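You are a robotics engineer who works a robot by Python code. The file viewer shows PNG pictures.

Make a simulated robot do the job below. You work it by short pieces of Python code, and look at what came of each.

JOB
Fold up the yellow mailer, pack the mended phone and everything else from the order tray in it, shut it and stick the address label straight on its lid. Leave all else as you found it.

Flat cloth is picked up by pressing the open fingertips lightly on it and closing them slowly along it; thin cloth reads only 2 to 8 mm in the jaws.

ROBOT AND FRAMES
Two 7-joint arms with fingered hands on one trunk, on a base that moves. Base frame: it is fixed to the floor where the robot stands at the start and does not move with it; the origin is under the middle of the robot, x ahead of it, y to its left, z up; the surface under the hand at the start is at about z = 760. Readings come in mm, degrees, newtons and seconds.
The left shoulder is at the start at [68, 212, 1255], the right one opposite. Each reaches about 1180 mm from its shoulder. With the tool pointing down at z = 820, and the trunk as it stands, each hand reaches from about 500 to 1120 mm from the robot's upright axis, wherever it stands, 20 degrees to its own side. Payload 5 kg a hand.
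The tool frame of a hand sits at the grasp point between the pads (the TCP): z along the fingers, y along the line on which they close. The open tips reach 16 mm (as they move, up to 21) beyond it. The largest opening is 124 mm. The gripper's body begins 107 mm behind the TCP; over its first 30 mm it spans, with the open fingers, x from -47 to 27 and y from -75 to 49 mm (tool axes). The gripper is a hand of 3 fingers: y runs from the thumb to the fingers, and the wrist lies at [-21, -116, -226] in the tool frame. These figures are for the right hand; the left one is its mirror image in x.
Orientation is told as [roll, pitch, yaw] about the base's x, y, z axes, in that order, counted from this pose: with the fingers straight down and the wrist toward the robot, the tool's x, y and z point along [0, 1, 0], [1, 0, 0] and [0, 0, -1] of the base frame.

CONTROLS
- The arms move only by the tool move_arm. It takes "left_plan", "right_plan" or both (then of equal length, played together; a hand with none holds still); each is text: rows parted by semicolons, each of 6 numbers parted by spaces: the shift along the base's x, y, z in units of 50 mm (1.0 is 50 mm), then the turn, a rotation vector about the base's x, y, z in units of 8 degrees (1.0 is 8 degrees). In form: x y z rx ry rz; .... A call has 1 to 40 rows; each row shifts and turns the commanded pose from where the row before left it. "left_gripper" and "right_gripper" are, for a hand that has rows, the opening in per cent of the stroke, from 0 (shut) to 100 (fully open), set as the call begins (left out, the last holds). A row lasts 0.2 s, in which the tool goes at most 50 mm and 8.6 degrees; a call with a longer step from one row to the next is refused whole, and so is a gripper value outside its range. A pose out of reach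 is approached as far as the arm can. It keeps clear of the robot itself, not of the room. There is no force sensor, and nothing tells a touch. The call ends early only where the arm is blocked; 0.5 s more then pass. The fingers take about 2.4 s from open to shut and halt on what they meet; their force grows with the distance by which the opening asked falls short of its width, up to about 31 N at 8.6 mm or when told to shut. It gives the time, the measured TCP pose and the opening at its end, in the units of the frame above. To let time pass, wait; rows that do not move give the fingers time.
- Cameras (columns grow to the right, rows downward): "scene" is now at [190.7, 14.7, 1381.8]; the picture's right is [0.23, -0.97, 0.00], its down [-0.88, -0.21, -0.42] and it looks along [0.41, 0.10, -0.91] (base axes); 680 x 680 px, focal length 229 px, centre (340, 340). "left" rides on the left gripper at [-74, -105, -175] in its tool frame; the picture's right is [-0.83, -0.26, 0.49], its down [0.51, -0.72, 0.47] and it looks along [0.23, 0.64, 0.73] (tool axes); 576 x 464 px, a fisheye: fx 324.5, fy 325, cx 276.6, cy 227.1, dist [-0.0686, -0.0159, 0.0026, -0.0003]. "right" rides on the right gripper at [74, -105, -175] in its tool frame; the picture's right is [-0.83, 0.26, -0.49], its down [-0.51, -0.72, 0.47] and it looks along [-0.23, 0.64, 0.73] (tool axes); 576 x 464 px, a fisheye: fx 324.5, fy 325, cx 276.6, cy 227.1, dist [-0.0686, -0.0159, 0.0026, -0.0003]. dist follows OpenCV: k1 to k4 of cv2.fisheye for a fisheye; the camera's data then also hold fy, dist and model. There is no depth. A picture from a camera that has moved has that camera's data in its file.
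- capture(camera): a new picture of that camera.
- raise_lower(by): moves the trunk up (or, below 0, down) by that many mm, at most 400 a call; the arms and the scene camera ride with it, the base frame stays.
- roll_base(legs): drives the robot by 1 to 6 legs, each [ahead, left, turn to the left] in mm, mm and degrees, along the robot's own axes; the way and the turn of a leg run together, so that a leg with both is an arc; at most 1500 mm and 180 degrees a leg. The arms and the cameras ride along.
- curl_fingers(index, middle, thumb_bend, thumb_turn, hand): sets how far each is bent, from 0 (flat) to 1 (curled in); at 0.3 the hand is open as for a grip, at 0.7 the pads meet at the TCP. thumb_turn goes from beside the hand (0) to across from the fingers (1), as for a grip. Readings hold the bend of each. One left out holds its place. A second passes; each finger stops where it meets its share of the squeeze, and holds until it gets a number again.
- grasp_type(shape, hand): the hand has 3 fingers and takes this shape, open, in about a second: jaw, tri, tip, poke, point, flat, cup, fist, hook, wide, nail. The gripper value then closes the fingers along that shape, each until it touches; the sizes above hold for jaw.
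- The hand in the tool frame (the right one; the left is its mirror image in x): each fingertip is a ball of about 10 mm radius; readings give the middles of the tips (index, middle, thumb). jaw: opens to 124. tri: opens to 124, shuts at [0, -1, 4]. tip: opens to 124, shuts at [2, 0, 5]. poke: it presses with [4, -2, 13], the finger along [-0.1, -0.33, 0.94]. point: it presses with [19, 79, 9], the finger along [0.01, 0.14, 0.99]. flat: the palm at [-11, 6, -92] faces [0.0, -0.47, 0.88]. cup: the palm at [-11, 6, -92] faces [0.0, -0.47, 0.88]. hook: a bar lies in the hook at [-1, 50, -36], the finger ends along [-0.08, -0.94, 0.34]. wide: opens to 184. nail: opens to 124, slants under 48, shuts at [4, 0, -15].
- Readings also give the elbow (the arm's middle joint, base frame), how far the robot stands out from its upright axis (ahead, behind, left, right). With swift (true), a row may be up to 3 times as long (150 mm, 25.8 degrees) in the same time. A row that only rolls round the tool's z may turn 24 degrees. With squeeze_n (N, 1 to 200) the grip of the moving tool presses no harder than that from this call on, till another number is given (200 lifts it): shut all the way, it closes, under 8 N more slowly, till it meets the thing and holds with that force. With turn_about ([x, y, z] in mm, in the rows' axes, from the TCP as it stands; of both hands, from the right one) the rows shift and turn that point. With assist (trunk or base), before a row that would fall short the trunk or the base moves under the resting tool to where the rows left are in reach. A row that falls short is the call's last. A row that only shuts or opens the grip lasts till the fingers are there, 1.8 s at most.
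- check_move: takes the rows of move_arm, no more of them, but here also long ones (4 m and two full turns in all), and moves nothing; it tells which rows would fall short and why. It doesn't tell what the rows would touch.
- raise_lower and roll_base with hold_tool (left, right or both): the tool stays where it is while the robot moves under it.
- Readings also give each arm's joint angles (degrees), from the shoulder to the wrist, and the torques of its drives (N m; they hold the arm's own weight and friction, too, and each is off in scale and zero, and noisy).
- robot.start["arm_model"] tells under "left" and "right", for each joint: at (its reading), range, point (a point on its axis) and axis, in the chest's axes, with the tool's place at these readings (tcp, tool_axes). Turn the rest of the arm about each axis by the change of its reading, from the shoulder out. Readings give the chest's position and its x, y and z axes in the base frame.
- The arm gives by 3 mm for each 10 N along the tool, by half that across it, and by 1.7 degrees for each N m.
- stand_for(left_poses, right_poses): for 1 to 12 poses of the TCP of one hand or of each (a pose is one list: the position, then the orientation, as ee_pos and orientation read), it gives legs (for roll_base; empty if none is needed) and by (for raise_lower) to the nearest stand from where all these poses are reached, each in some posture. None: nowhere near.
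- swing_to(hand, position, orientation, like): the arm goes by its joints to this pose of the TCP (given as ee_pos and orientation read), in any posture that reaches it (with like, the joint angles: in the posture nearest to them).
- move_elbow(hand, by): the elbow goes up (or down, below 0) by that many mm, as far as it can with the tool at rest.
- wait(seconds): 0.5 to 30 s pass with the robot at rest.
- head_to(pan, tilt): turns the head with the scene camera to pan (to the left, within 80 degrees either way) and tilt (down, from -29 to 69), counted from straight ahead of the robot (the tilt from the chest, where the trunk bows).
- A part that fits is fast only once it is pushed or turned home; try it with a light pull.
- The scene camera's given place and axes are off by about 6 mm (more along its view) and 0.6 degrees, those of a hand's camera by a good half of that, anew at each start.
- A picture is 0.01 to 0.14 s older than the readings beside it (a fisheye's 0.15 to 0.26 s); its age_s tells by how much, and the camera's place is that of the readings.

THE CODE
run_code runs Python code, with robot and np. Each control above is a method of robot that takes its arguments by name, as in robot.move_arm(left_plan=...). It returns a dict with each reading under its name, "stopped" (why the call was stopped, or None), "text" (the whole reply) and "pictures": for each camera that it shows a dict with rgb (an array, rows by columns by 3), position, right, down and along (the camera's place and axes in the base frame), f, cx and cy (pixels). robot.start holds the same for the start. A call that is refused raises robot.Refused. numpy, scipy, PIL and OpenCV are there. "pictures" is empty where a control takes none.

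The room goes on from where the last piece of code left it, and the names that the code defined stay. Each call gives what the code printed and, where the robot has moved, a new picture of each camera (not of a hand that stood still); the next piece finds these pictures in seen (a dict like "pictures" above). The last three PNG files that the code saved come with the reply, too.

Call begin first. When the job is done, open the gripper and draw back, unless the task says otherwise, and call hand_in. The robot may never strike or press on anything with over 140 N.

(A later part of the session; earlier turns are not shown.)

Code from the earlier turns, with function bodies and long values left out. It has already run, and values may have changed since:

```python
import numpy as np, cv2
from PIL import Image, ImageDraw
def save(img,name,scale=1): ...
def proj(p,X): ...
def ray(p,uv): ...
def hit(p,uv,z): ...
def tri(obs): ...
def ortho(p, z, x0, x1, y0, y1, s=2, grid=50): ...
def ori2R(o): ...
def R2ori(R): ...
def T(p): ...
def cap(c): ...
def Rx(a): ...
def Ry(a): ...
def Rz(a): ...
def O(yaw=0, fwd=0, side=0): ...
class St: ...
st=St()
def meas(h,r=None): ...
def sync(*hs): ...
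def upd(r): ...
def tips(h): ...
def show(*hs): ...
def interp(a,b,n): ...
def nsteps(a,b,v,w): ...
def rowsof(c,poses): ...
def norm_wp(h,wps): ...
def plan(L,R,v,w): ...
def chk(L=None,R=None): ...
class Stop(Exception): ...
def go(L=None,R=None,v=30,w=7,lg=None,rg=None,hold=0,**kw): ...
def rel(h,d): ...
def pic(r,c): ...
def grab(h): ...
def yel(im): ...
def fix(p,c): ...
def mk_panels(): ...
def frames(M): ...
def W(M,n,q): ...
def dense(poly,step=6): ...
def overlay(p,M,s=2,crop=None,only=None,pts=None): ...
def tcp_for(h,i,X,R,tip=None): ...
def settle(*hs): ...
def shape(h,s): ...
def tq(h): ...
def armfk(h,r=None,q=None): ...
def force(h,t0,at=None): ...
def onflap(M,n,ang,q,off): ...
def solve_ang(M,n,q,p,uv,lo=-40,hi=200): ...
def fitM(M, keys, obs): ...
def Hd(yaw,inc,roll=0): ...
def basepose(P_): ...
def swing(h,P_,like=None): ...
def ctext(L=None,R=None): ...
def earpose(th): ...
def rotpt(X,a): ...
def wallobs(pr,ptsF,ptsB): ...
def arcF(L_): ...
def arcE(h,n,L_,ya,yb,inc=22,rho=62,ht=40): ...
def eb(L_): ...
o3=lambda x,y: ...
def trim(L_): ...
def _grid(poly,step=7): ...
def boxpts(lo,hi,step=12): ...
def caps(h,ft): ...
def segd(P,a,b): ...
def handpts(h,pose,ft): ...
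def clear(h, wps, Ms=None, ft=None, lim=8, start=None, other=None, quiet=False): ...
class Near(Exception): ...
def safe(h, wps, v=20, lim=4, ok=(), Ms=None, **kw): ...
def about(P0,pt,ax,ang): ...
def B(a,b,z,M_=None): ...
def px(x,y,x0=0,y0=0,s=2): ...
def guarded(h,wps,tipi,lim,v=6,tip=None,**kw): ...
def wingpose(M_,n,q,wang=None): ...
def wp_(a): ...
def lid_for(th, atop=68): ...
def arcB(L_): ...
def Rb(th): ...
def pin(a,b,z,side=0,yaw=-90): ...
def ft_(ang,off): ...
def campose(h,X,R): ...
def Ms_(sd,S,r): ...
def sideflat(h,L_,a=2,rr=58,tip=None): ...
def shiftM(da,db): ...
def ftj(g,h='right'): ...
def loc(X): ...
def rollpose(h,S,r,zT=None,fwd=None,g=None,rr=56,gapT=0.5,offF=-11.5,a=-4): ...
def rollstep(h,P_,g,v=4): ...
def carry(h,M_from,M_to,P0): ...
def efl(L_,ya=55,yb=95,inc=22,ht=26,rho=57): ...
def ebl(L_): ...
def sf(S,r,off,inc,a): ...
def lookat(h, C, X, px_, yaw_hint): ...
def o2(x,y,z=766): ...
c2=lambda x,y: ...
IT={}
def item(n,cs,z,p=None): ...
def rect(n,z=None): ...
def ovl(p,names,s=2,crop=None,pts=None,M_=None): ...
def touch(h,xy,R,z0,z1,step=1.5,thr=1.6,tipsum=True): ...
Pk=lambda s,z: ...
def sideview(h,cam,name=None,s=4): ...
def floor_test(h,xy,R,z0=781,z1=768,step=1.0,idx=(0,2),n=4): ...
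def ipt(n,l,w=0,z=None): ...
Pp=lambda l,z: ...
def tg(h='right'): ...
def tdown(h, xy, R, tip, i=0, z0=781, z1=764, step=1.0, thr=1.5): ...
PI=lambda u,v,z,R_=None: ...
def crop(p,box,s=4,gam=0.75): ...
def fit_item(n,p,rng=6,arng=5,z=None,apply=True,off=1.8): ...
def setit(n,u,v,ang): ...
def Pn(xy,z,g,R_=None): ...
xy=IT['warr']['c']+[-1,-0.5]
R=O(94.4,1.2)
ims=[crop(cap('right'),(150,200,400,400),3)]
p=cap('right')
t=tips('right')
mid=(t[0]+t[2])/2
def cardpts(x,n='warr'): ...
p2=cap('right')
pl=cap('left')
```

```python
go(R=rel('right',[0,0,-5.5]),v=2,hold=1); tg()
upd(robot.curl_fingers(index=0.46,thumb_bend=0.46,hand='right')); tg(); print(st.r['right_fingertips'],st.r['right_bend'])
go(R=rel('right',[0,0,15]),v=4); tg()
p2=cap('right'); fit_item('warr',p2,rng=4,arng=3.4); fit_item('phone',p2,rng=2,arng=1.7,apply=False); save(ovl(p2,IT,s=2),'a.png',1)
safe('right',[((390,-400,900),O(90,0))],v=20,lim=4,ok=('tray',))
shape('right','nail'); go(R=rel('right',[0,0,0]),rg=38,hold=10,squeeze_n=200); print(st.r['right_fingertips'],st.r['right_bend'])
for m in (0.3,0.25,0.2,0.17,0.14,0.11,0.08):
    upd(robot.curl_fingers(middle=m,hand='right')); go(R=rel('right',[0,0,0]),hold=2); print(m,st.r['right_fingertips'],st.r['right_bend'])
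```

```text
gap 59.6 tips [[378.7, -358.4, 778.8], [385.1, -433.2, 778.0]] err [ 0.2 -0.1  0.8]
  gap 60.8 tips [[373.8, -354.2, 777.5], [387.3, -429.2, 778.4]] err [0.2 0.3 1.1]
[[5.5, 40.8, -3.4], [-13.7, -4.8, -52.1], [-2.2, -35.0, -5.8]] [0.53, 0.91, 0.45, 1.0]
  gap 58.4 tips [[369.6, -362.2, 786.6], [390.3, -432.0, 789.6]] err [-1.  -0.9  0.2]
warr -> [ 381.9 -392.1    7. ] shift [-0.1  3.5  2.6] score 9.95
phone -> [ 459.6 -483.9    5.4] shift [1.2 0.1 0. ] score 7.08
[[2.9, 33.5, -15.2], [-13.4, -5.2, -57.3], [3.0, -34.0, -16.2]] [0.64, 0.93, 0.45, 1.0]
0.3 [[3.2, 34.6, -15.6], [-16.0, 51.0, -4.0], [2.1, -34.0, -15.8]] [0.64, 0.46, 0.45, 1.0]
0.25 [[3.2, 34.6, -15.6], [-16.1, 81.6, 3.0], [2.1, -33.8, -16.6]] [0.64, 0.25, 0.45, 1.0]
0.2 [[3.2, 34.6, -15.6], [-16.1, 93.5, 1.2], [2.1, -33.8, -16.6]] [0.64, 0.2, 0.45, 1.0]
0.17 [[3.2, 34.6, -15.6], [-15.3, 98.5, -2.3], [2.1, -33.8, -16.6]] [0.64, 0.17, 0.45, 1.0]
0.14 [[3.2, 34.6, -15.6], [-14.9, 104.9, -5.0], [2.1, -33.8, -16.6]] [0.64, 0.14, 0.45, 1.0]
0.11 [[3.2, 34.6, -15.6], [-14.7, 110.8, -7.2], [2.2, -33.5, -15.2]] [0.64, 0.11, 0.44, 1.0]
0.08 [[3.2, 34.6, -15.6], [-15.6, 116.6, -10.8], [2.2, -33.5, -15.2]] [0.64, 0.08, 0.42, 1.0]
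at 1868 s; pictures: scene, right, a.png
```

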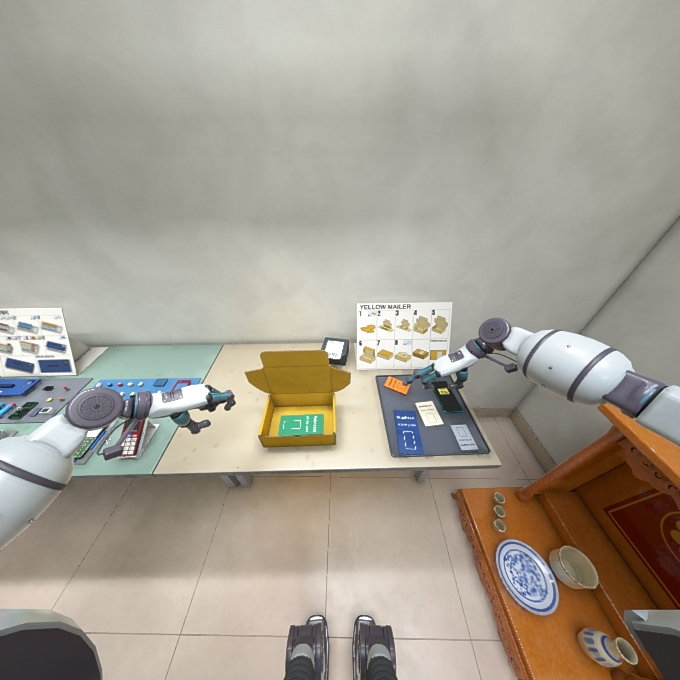

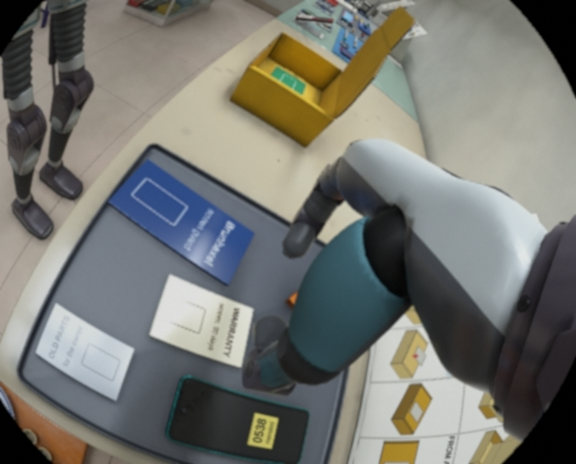

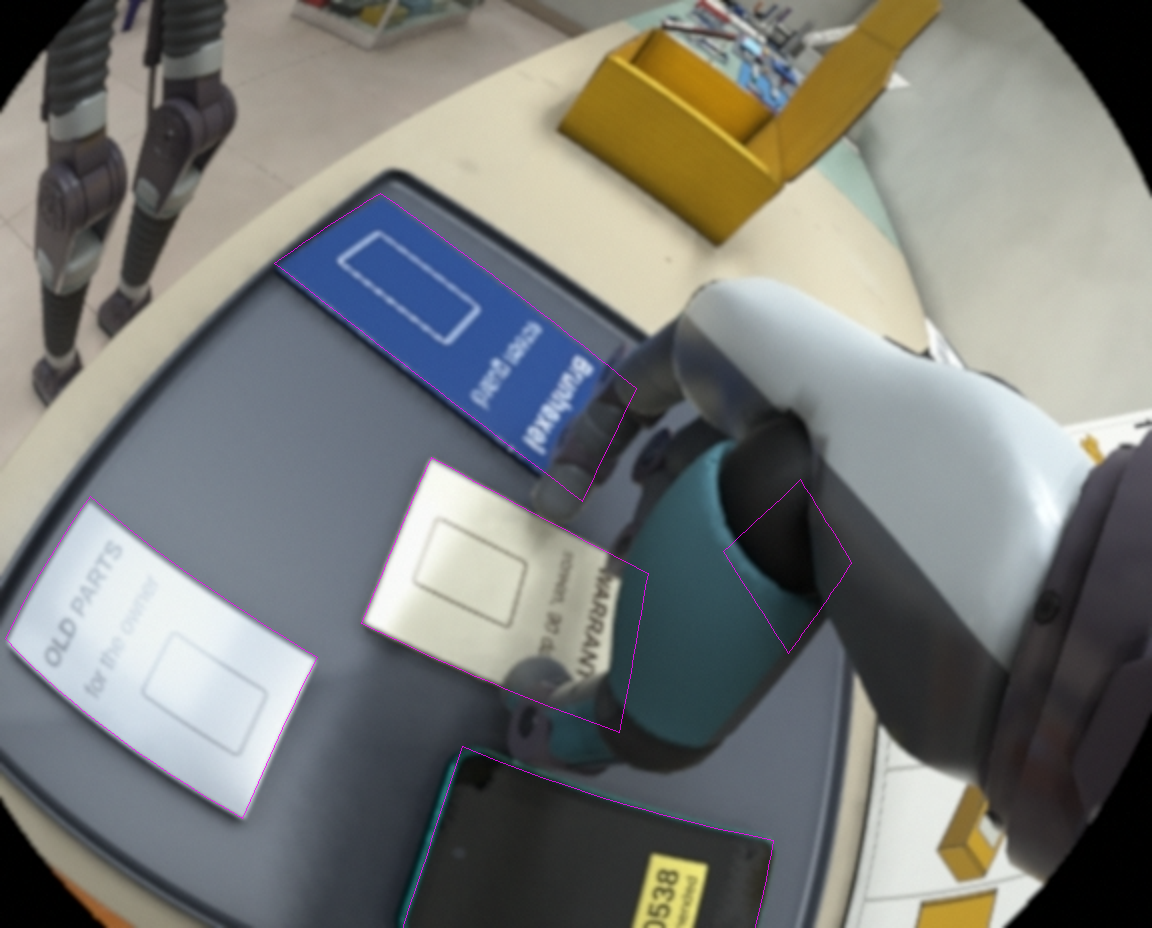

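```python
PRv=np.array([400,-380,930.]); RRv=O(0)
pose,s=lookat('left',PRv+[10,135,0],PRv+[10,0,5],(440,190),-45); print(pose[0],s)
safe('right',[((395,-390,915),O(45)),(PRv,RRv)],v=20,lim=8)
for yh,pxl in ((-45,(440,190)),(-50,(430,170)),(-120,(440,190))):
    pose,s=lookat('left',PRv+[10,135,0],PRv+[10,0,5],pxl,yh); print(pose[0],s); clear('left',[pose],lim=30,start=pose); ctext(L=[pose])
```

```text
[ 534.5 -421.9  911.7] [-58.3  56.2 -19. ]
[ 534.5 -421.9  911.7] [-58.3  56.2 -19. ]
left near: {'hand/f0': (18, 0), 'hand/tip0': (19, 0), 'hand/f1': (9, 0), 'hand/tip1': (11, 0), 'hand/palm': (16, 0)}
every row is in reach
[ 533.2 -421.2  899.9] [-61.4  52.9 -15.7]
left near: {'hand/f0': (10, 0), 'hand/tip0': (19, 0), 'hand/f1': (8, 0), 'hand/tip1': (10, 0), 'hand/palm': (8, 0)}
every row is in reach
[ 529.8 -422.4  966.2] [-100.7   61.2   29.5]
left near: {'hand/f0': (22, 0), 'hand/tip0': (23, 0), 'hand/f1': (16, 0), 'hand/tip1': (17, 0), 'hand/th': (0, 0), 'hand/tip2': (-11, 0), 'hand/palm': (14, 0)}
every row is in reach
at 1871 s; pictures: scene, right
```

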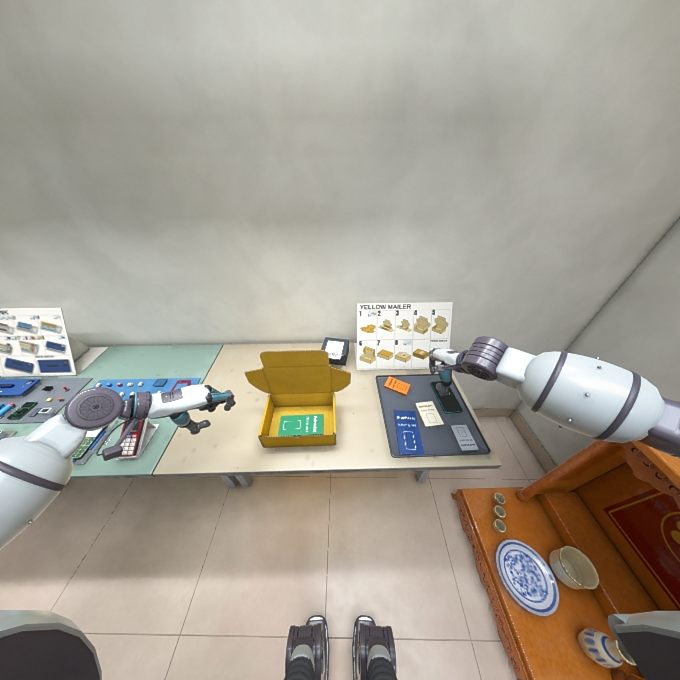

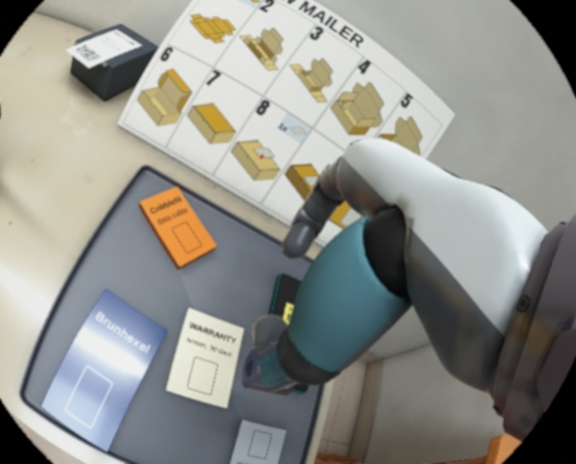

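```python
PRv=np.array([400,-370,900.]); RRv=O(45)
safe('right',[(PRv,RRv)],v=20,lim=8)
pose,s=lookat('left',PRv+[-140,150,0],PRv+[10,10,5],(470,170),-10); print(pose[0],s)
w=[((260,40,1000),O(-45,25)),((330,-170,960),O(-25,40)),pose]; clear('left',w,lim=35); ctext(L=w)
```

```text
[ 476.9 -223.   892.7] [-14.7  58.1  -7. ]
left near: {}
every row is in reach
at 1873 s; pictures: scene, right
```

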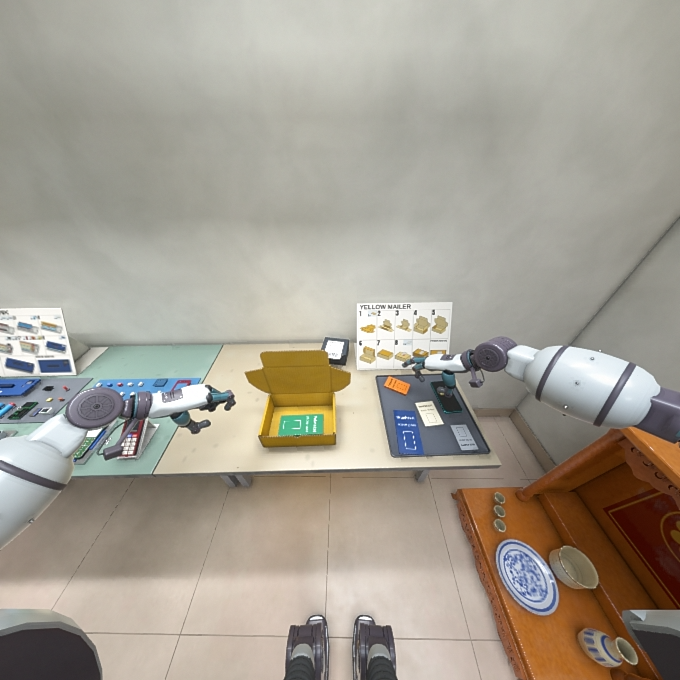

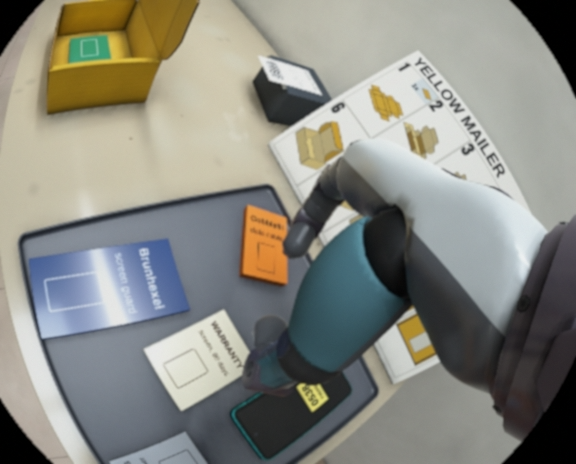

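```python
safe('left',w,v=30,lim=15); LVIEW=pose
def sv(x=-15,s=5):
    p=cap('left'); P,R_=meas('right')
    ys=np.arange(-80,120,1/s); zs=np.arange(-70,25,1/s)
    X=P+np.stack(np.broadcast_arrays(float(x),ys[None,:],zs[:,None]),-1)@R_.T
    uv=proj(p,X).astype(np.float32); rgb=(255*(p['rgb']/255.)**0.6).astype(np.uint8)
    im=Image.fromarray(cv2.remap(rgb,uv[...,0],uv[...,1],cv2.INTER_CUBIC)); d=ImageDraw.Draw(im,'RGBA')
    for y in range(-80,121,20): d.text(((y+80)*s,2),str(y),fill=(0,0,255,255))
    for z in range(-60,25,20): d.text((2,(z+70)*s),str(z),fill=(0,0,255,255))
    return np.array(im)
def cf(**k):
    upd(robot.curl_fingers(hand='right',**k)); print(k,st.r['right_fingertips'],st.r['right_bend'],st.r['clock'])
ims=[]
shape('right','nail'); go(R=rel('right',[0,0,0]),rg=40,hold=10); print(st.r['right_fingertips'],st.r['right_bend'],st.r['clock'])
cf(middle=0.3); ims.append(sv())
upd(robot.wait(seconds=2)); print(st.r['right_fingertips'],st.r['right_bend']); ims.append(sv())
shape('right','nail'); go(R=rel('right',[0,0,0]),rg=40,hold=10)
cf(middle=0.0); ims.append(sv())
upd(robot.wait(seconds=2)); print(st.r['right_fingertips'],st.r['right_bend']); ims.append(sv())
save(np.vstack(ims),'a.png',1)
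```

```text
[[3.2, 34.5, -14.5], [-13.1, -4.0, -55.3], [3.5, -36.7, -14.9]] [0.62, 0.93, 0.43, 1.0] 1882.2
{'middle': 0.3} [[3.1, 35.5, -13.2], [-14.8, 14.3, -24.1], [3.5, -36.7, -14.9]] [0.62, 0.76, 0.43, 1.0] 1883.5
[[2.8, 34.8, -12.9], [-15.8, 66.1, 2.8], [3.5, -36.7, -14.9]] [0.62, 0.34, 0.43, 1.0]
{'middle': 0.0} [[3.9, 36.5, -13.6], [-14.2, 13.2, -25.0], [2.8, -35.8, -15.4]] [0.61, 0.77, 0.44, 1.0] 1891.1
[[2.6, 35.0, -13.2], [-15.1, 93.6, -7.8], [2.8, -35.8, -15.4]] [0.62, 0.2, 0.43, 1.0]
at 1893 s; pictures: scene, left, a.png
```

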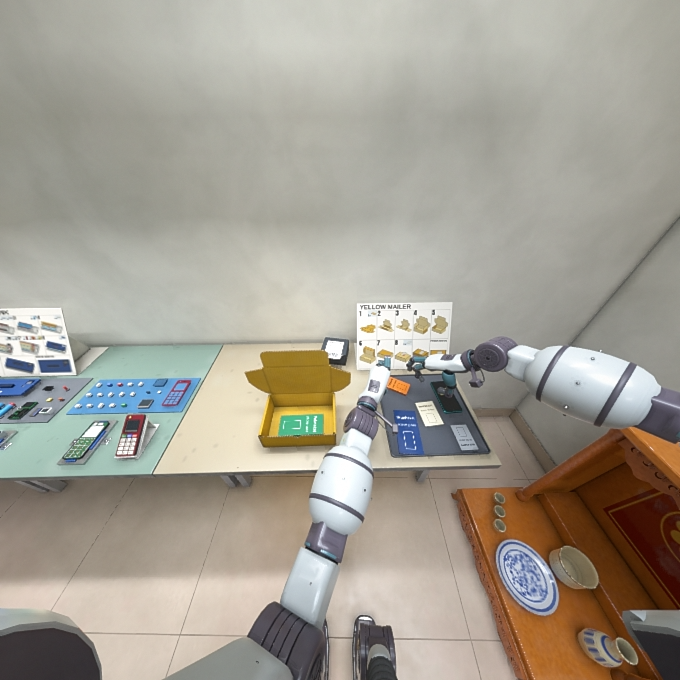

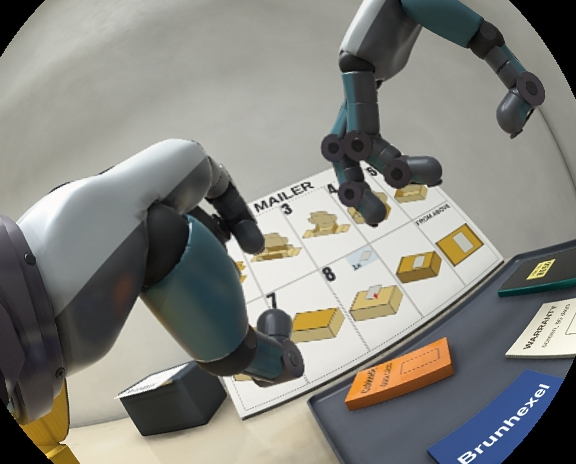

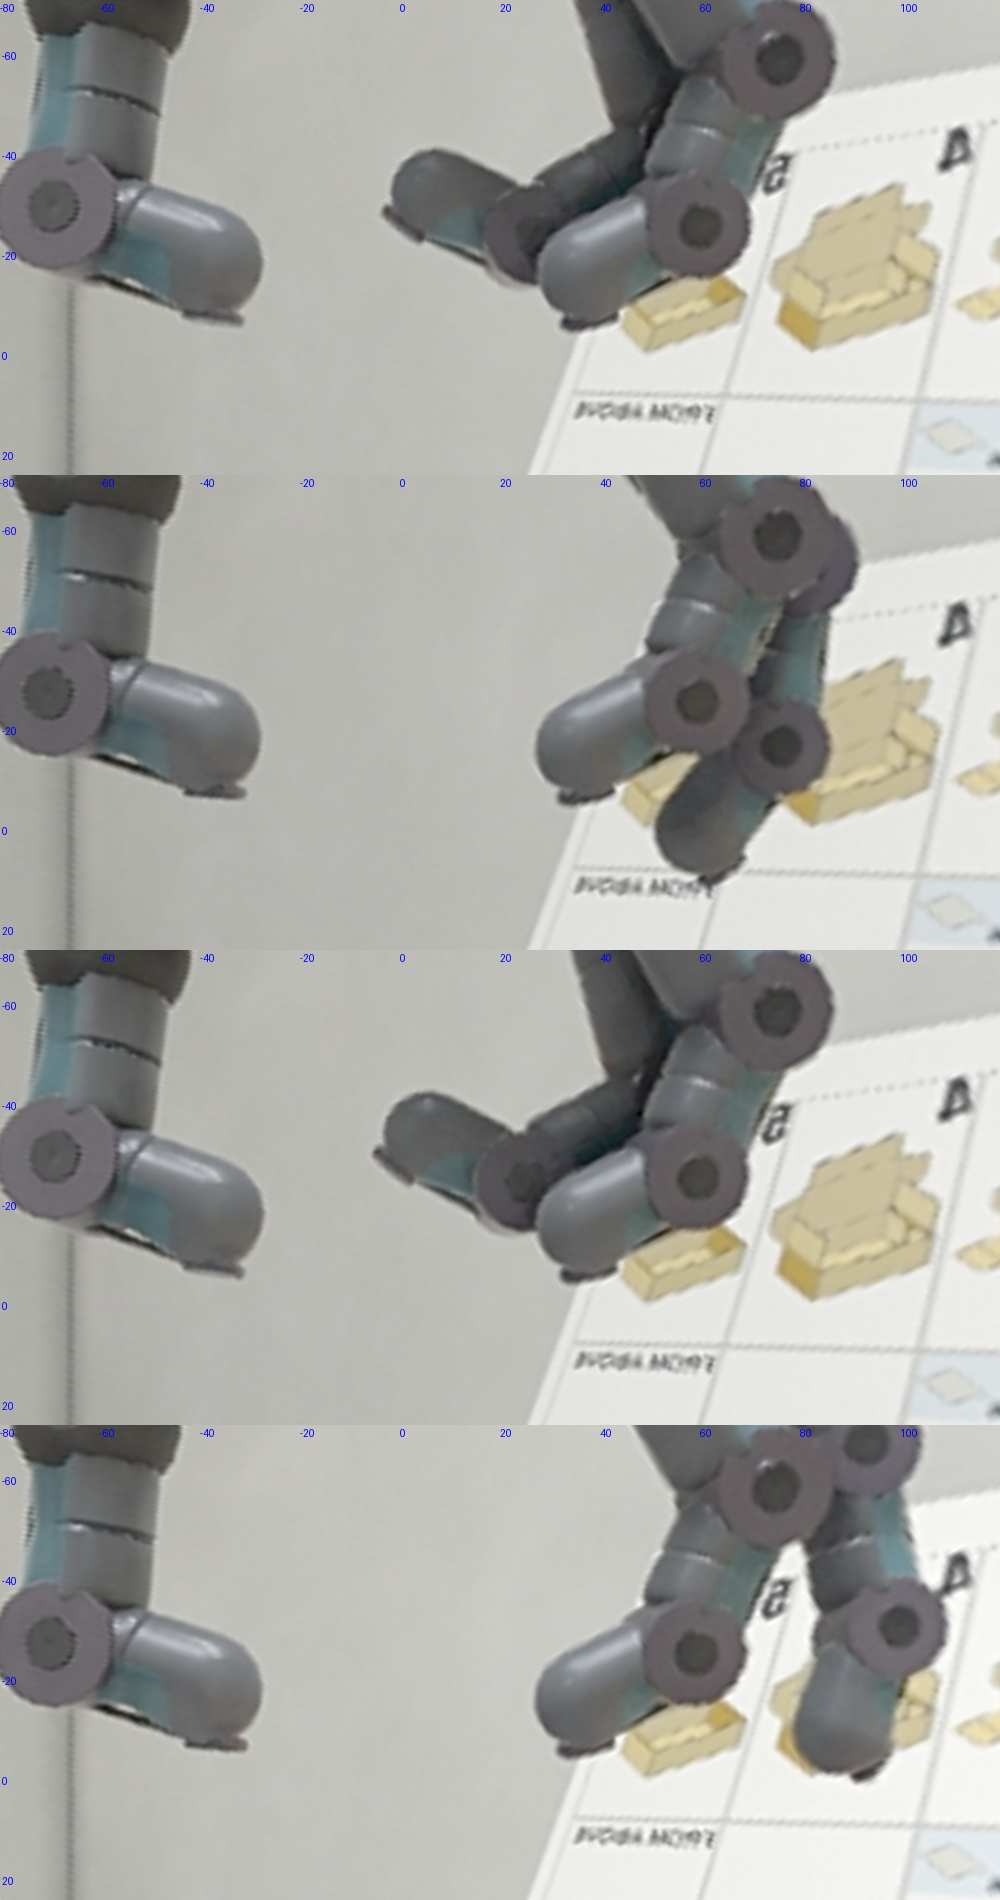

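```python
shape('right','nail'); go(R=rel('right',[0,0,0]),rg=40,hold=12); print(st.r['right_fingertips'],st.r['right_bend'],st.r['clock'])
cf(middle=0.1)
upd(robot.wait(seconds=0.6)); print(st.r['right_fingertips'],st.r['right_bend'],st.r['clock'])
cf(index=0.9)
upd(robot.wait(seconds=2)); print(st.r['right_fingertips'],st.r['right_bend'],st.r['clock'])
save(sv(),'a.png',1)
```

```text
[[2.4, 34.3, -12.8], [-12.9, -3.6, -57.7], [2.5, -36.3, -14.7]] [0.63, 0.93, 0.43, 1.0] 1897.8
{'middle': 0.1} [[4.2, 36.3, -12.6], [-14.6, 13.2, -25.1], [2.5, -36.3, -14.7]] [0.62, 0.77, 0.43, 1.0] 1899.1
[[4.0, 34.8, -12.4], [-15.0, 36.3, -11.1], [2.5, -36.3, -14.7]] [0.62, 0.6, 0.42, 1.0] 1899.7
{'index': 0.9} [[9.2, -7.1, -34.9], [-15.5, 81.4, -3.7], [2.5, -36.3, -14.7]] [0.84, 0.26, 0.42, 1.0] 1901.0
[[7.0, -18.8, -45.2], [-14.0, 114.8, -9.3], [2.5, -36.3, -14.7]] [0.9, 0.1, 0.43, 1.0] 1903.0
at 1903 s; pictures: scene, right, a.png
```

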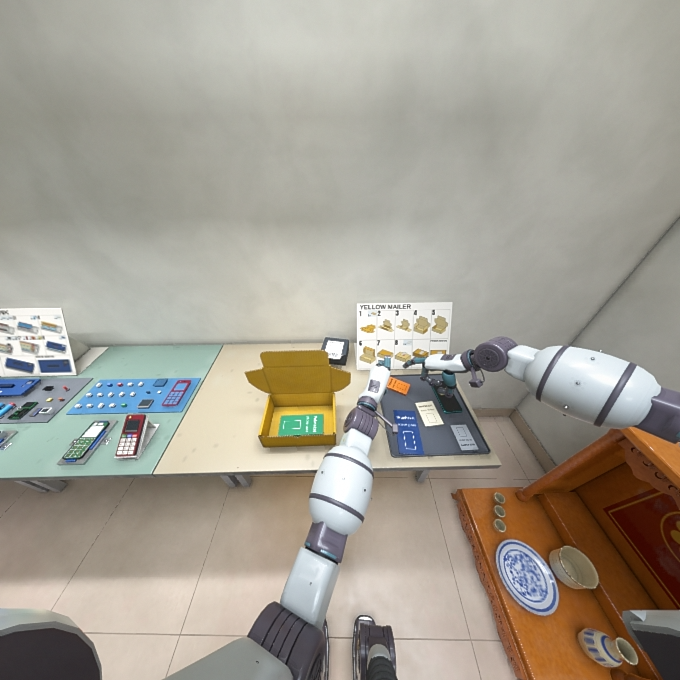

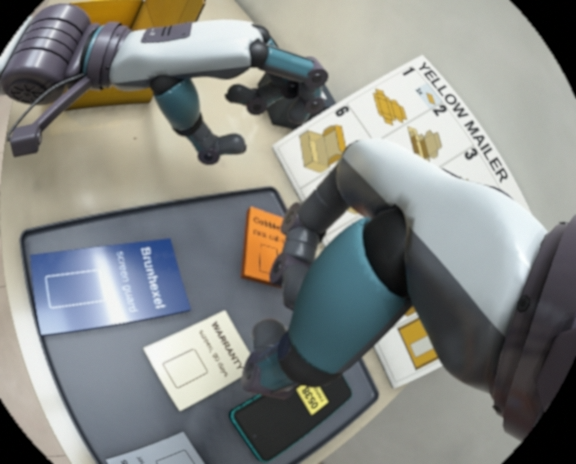

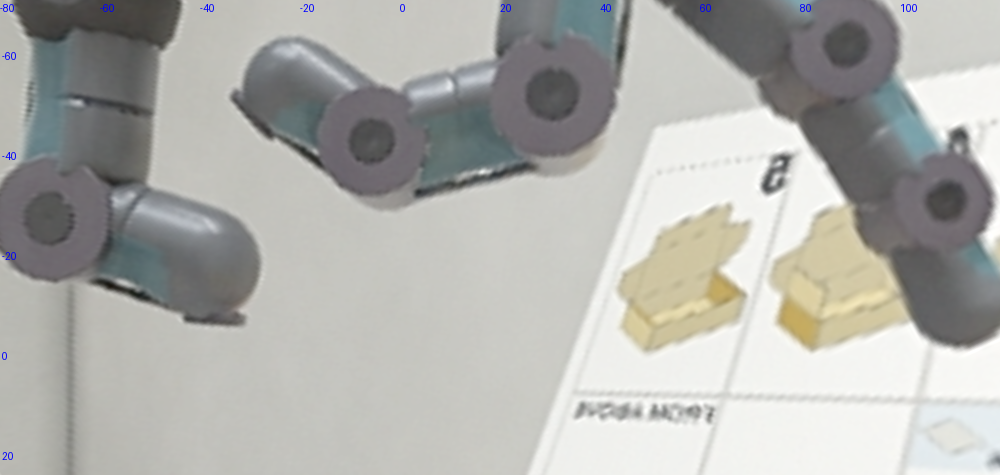

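```python
safe('left',[((400,-175,880),O(-25,50))],v=20,lim=12)
shape('right','nail'); go(R=rel('right',[0,0,0]),rg=56,hold=12)
def nailpick(n,g0,gs,dl=0,dw=0,sq=5,zf=772.7,fwd=1.2,gend=36):
    global R,xy
    R=O(90+IT[n]['ang'],fwd); xy=ipt(n,dl,dw)
    safe('right',[Pn(xy,812,g0)],v=20,lim=6,ok=('tray',)); go(R=Pn(xy,790,g0),v=8,hold=1); tg()
    e=(meas('right')[0]-st.cmd['right'][0])[:2]; xy=xy-e*0.7
    p=cap('right'); fit_item(n,p,rng=2,arng=1.7,apply=False)
    for z in (780,776,zf): go(R=Pn(xy,z,g0),v=3); print(z,end=''); tg()
    for g in gs: go(R=Pn(xy,zf,g),rg=g,v=1.5,hold=1,squeeze_n=sq); print('g',g,end=''); tg()
    go(R=rel('right',[0,0,0]),rg=gend,hold=3); tg()
nailpick('warr',56,(52,49),dl=-2.0)
ims=[]
if st.r['right_finger_gap']>55:
    for dz in (8,10,12):
        go(R=rel('right',[0,0,dz]),v=2.5,hold=1); tg(); ims.append(np.hstack([crop(cap('right'),(150,200,400,380),3),crop(cap('left'),(376,190,576,325),4)]))
    save(np.vstack(ims),'a.png',1)
```

```text
gap 70.3 tips [[375.8, -347.7, 790.5], [386.4, -436.6, 790.1]] err [1.2 0.8 0.1]
warr -> [ 381.9 -391.4    6.6] shift [ 0.   0.7 -0.4] score 9.89
780  gap 70.3 tips [[375.1, -347.0, 780.3], [385.7, -435.9, 779.9]] err [ 1.4  2.  -0.1]
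776  gap 70.3 tips [[373.8, -347.6, 777.2], [384.5, -436.5, 777.0]] err [0.1 1.5 0.9]
772.7  gap 70.2 tips [[374.3, -349.7, 775.5], [382.6, -438.9, 776.7]] err [ 0.6 -0.6  2.8]
g 52  gap 69.4 tips [[374.1, -354.9, 777.0], [383.7, -435.3, 775.8]] err [ 0.8 -0.5  7.2]
g 49  gap 69.4 tips [[375.4, -354.3, 776.0], [384.9, -434.7, 775.4]] err [ 1.  -0.4  9.8]
  gap 69.2 tips [[375.6, -354.3, 775.9], [384.8, -434.9, 776.0]] err [ 1.1 -0.3  9.5]
  gap 69.5 tips [[376.9, -354.2, 775.1], [385.7, -432.4, 774.3]] err [ 1.9 -0.4  1. ]
  gap 50.5 tips [[374.2, -357.9, 800.9], [381.3, -424.7, 801.2]] err [0.8 1.6 1.2]
  gap 44.8 tips [[373.4, -359.8, 814.9], [381.1, -423.8, 815.4]] err [0.4 0.9 0.7]
at 1922 s; pictures: scene, right, left, a.png
```

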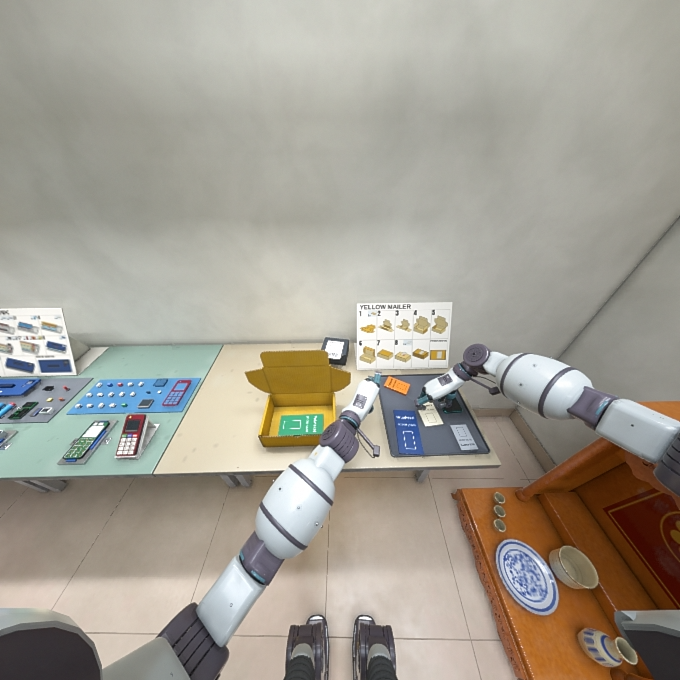

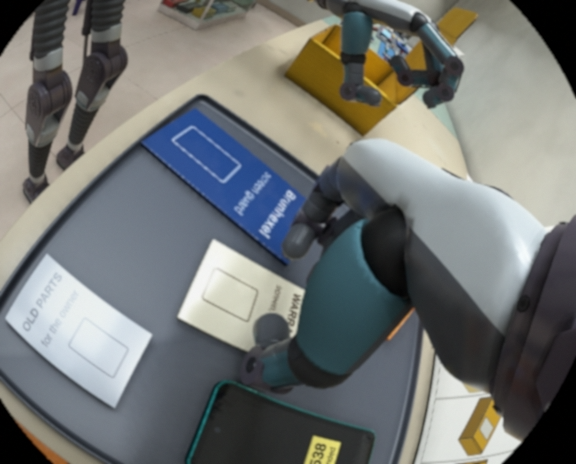

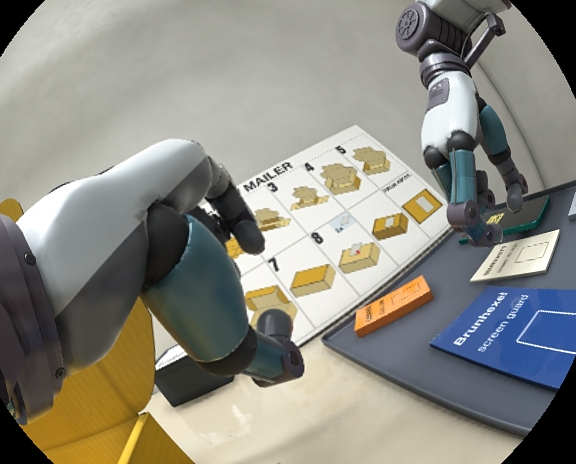

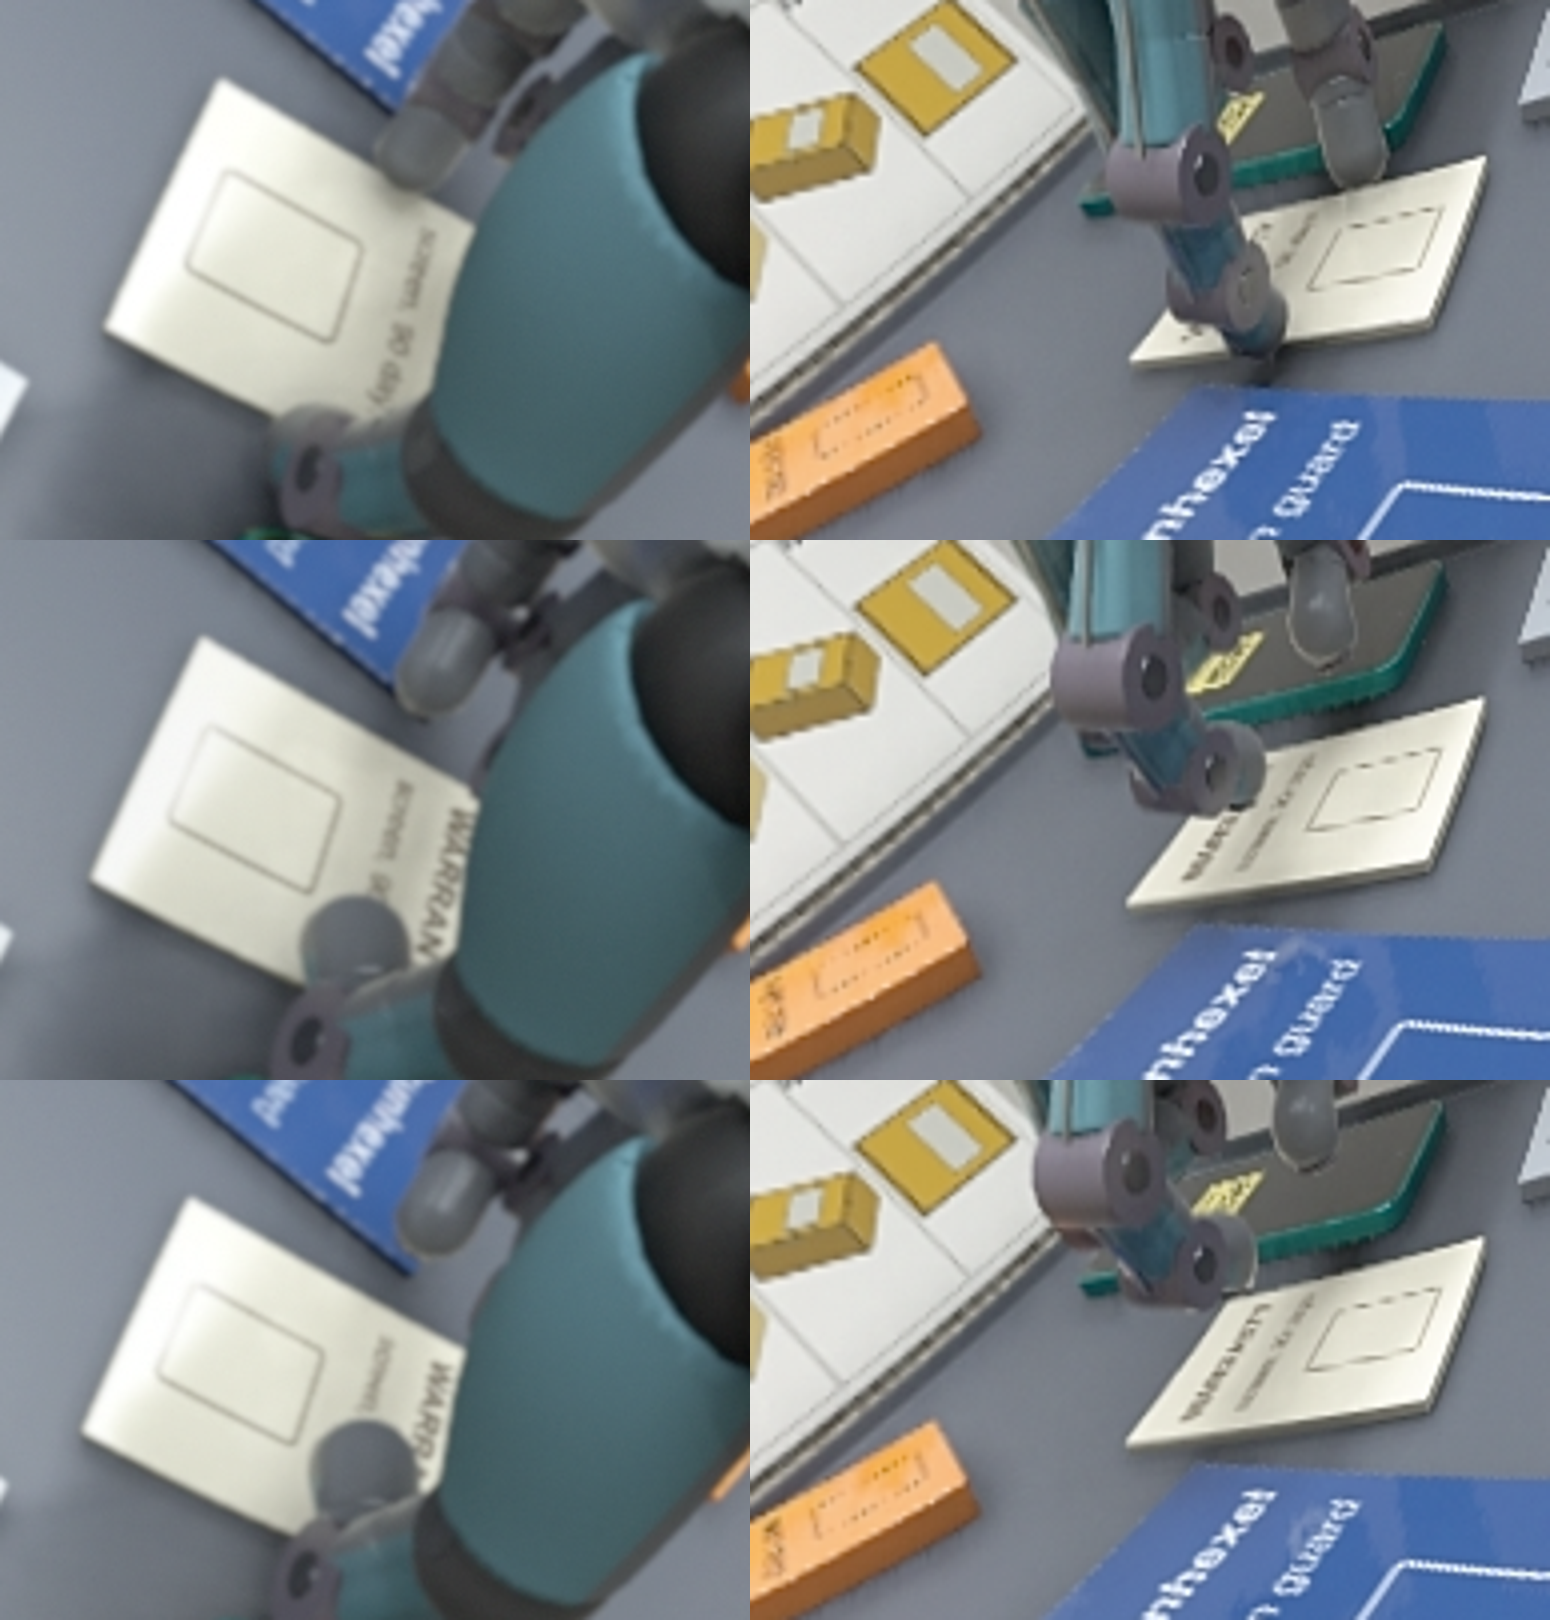

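```python
go(R=rel('right',[0,0,8]),rg=51,hold=6,squeeze_n=200); tg()
fit_item('warr',cap('right'),rng=4,arng=3.4)
nailpick('warr',51,(48,),dl=-2.0,zf=773.2,gend=38)
ims=[]
if 56<st.r['right_finger_gap']<63:
    for dz in (8,10,12):
        go(R=rel('right',[0,0,dz]),v=2.5,hold=1); tg(); ims.append(np.hstack([crop(cap('right'),(150,200,400,380),3),crop(cap('left'),(376,190,576,325),4)]))
    save(np.vstack(ims),'a.png',1)
```

```text
gap 62.6 tips [[375.0, -350.7, 810.2], [384.6, -433.1, 807.7]] err [-0.3  0.3  0.1]
warr -> [ 380.9 -390.5    7.6] shift [-1.   1.6  0.6] score 12.45
  gap 62.6 tips [[376.2, -348.4, 791.7], [386.6, -430.7, 789.2]] err [2.1 0.8 0.3]
warr -> [ 382.1 -390.3    7.6] shift [ 1.2  0.3 -0.1] score 10.1
780  gap 62.6 tips [[374.8, -350.0, 780.6], [385.1, -432.3, 778.1]] err [ 2.2 -0.2 -0.8]
776  gap 62.6 tips [[371.7, -350.0, 779.2], [382.1, -432.3, 776.9]] err [-0.9 -0.2  1.9]
773.2  gap 62.1 tips [[374.1, -349.6, 777.2], [384.9, -431.4, 777.7]] err [1.6 0.2 2.9]
g 48  gap 59.5 tips [[372.4, -351.1, 777.4], [383.9, -430.8, 777.4]] err [ 0.7 -0.5  3.5]
  gap 55.0 tips [[373.0, -350.1, 778.6], [382.5, -428.1, 778.6]] err [2.  0.3 1. ]
at 1931 s; pictures: scene, right
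```

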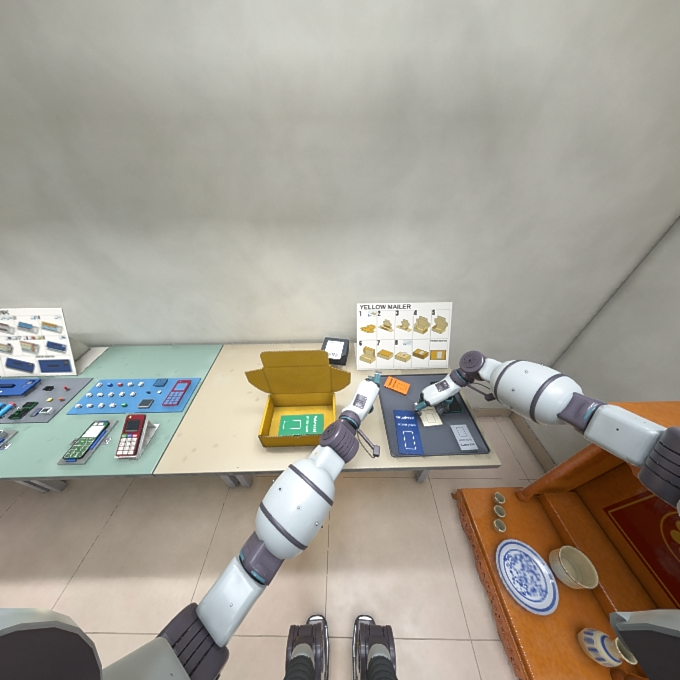

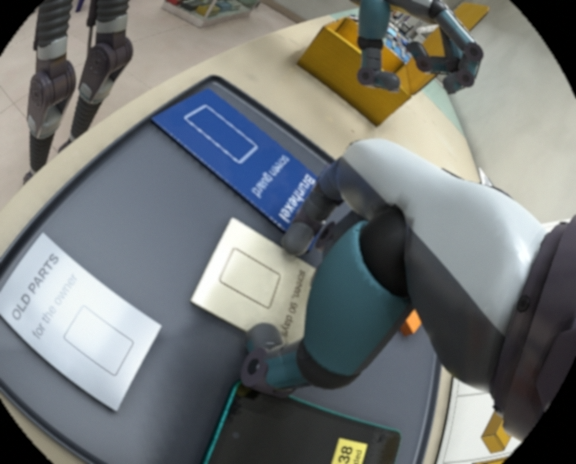

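```python
go(R=rel('right',[0,0,0]),hold=3); tg()
save(np.hstack([crop(cap('right'),(150,180,400,400),4),crop(cap('left'),(400,174,576,350),5)]),'a.png',1)
```

```text
gap 54.7 tips [[372.9, -350.2, 778.4], [382.5, -428.2, 778.4]] err [2.  0.2 0.8]
at 1932 s; pictures: scene, a.png
```

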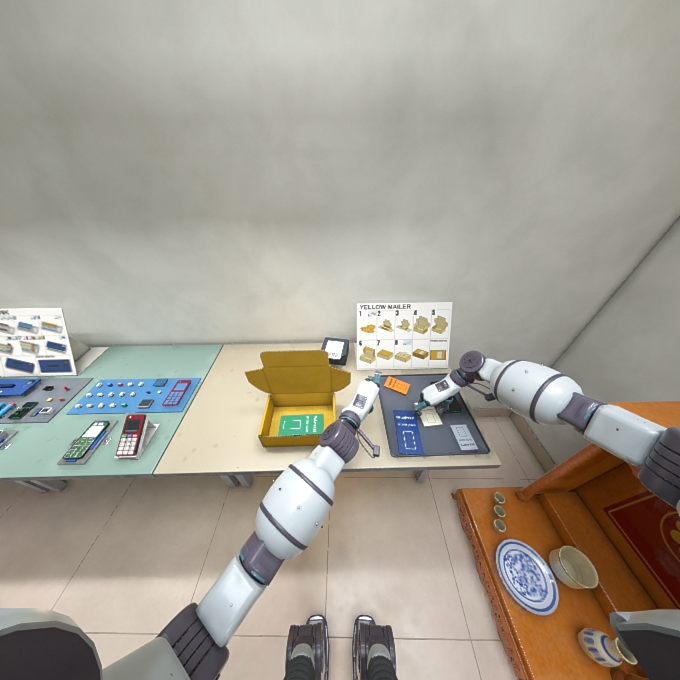

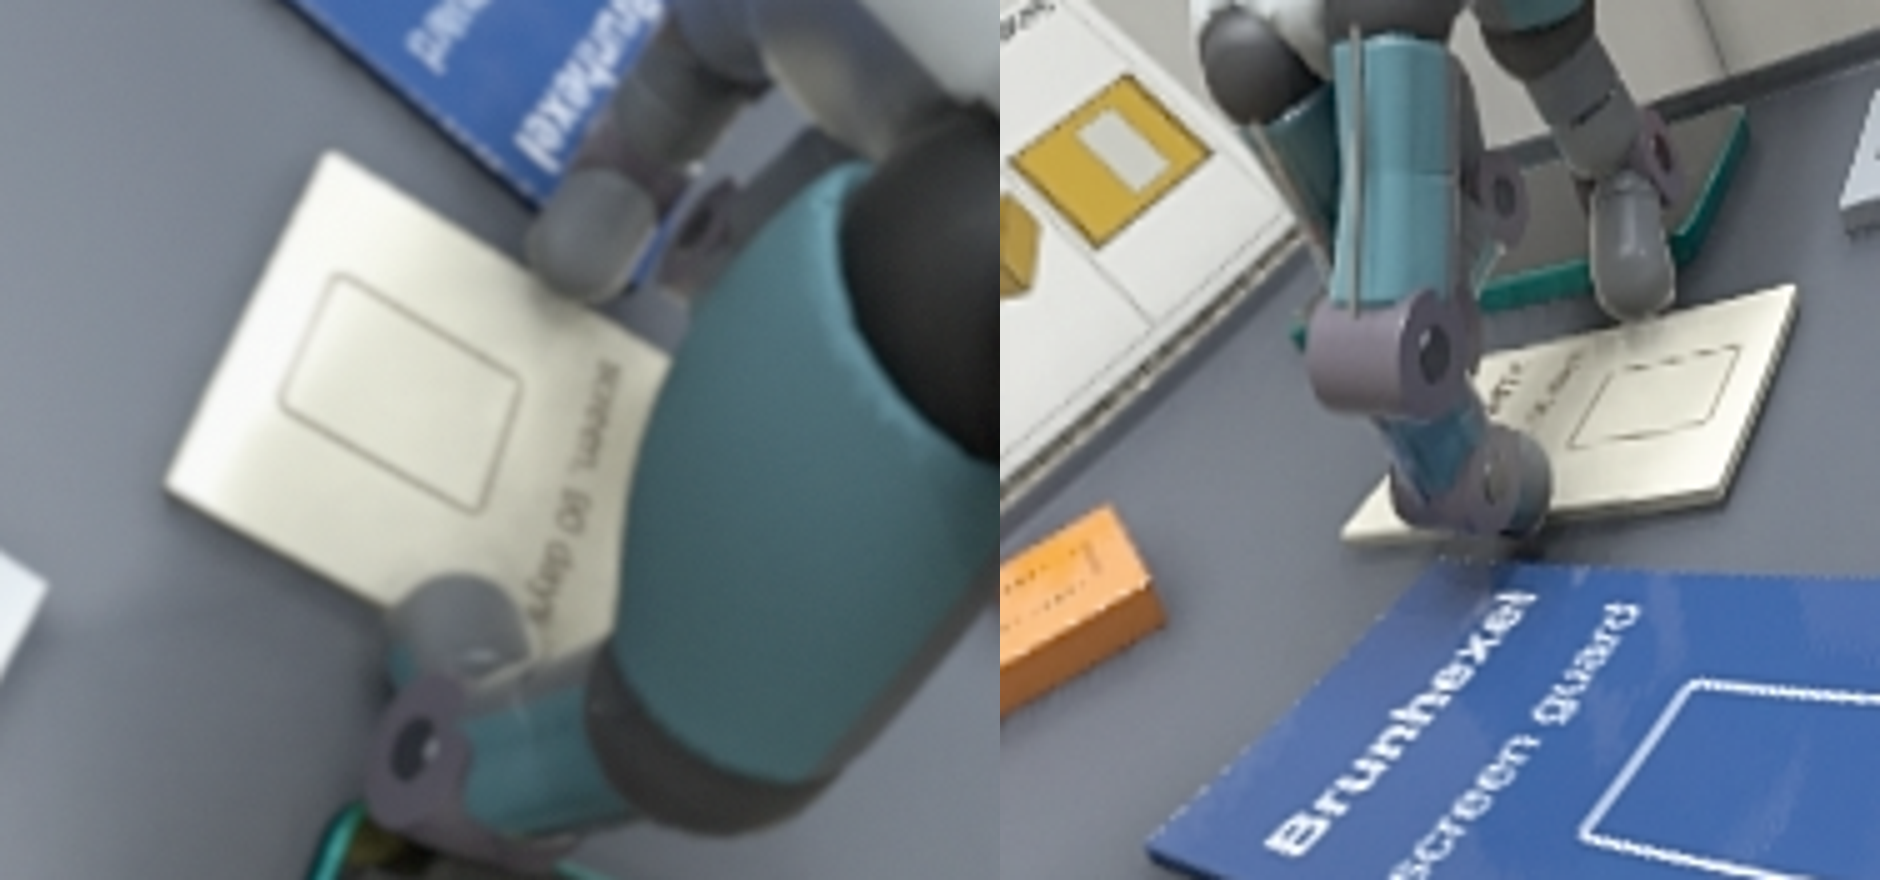

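```python
ims=[]
for dz in (8,10,14):
    go(R=rel('right',[0,0,dz]),v=2.5,hold=2); tg(); ims.append(np.hstack([crop(cap('right'),(150,200,400,380),3),crop(cap('left'),(376,190,576,325),4)]))
save(np.vstack(ims),'a.png',1)
```

```text
gap 54.7 tips [[371.8, -350.0, 784.8], [382.2, -428.2, 784.9]] err [ 0.9  0.3 -0.8]
  gap 54.7 tips [[372.3, -350.1, 795.4], [382.6, -428.2, 795.5]] err [ 1.3  0.3 -0.2]
  gap 54.7 tips [[371.5, -351.1, 810.0], [381.8, -429.2, 810.1]] err [ 0.5 -0.7  0.4]
at 1936 s; pictures: scene, right, a.png
```

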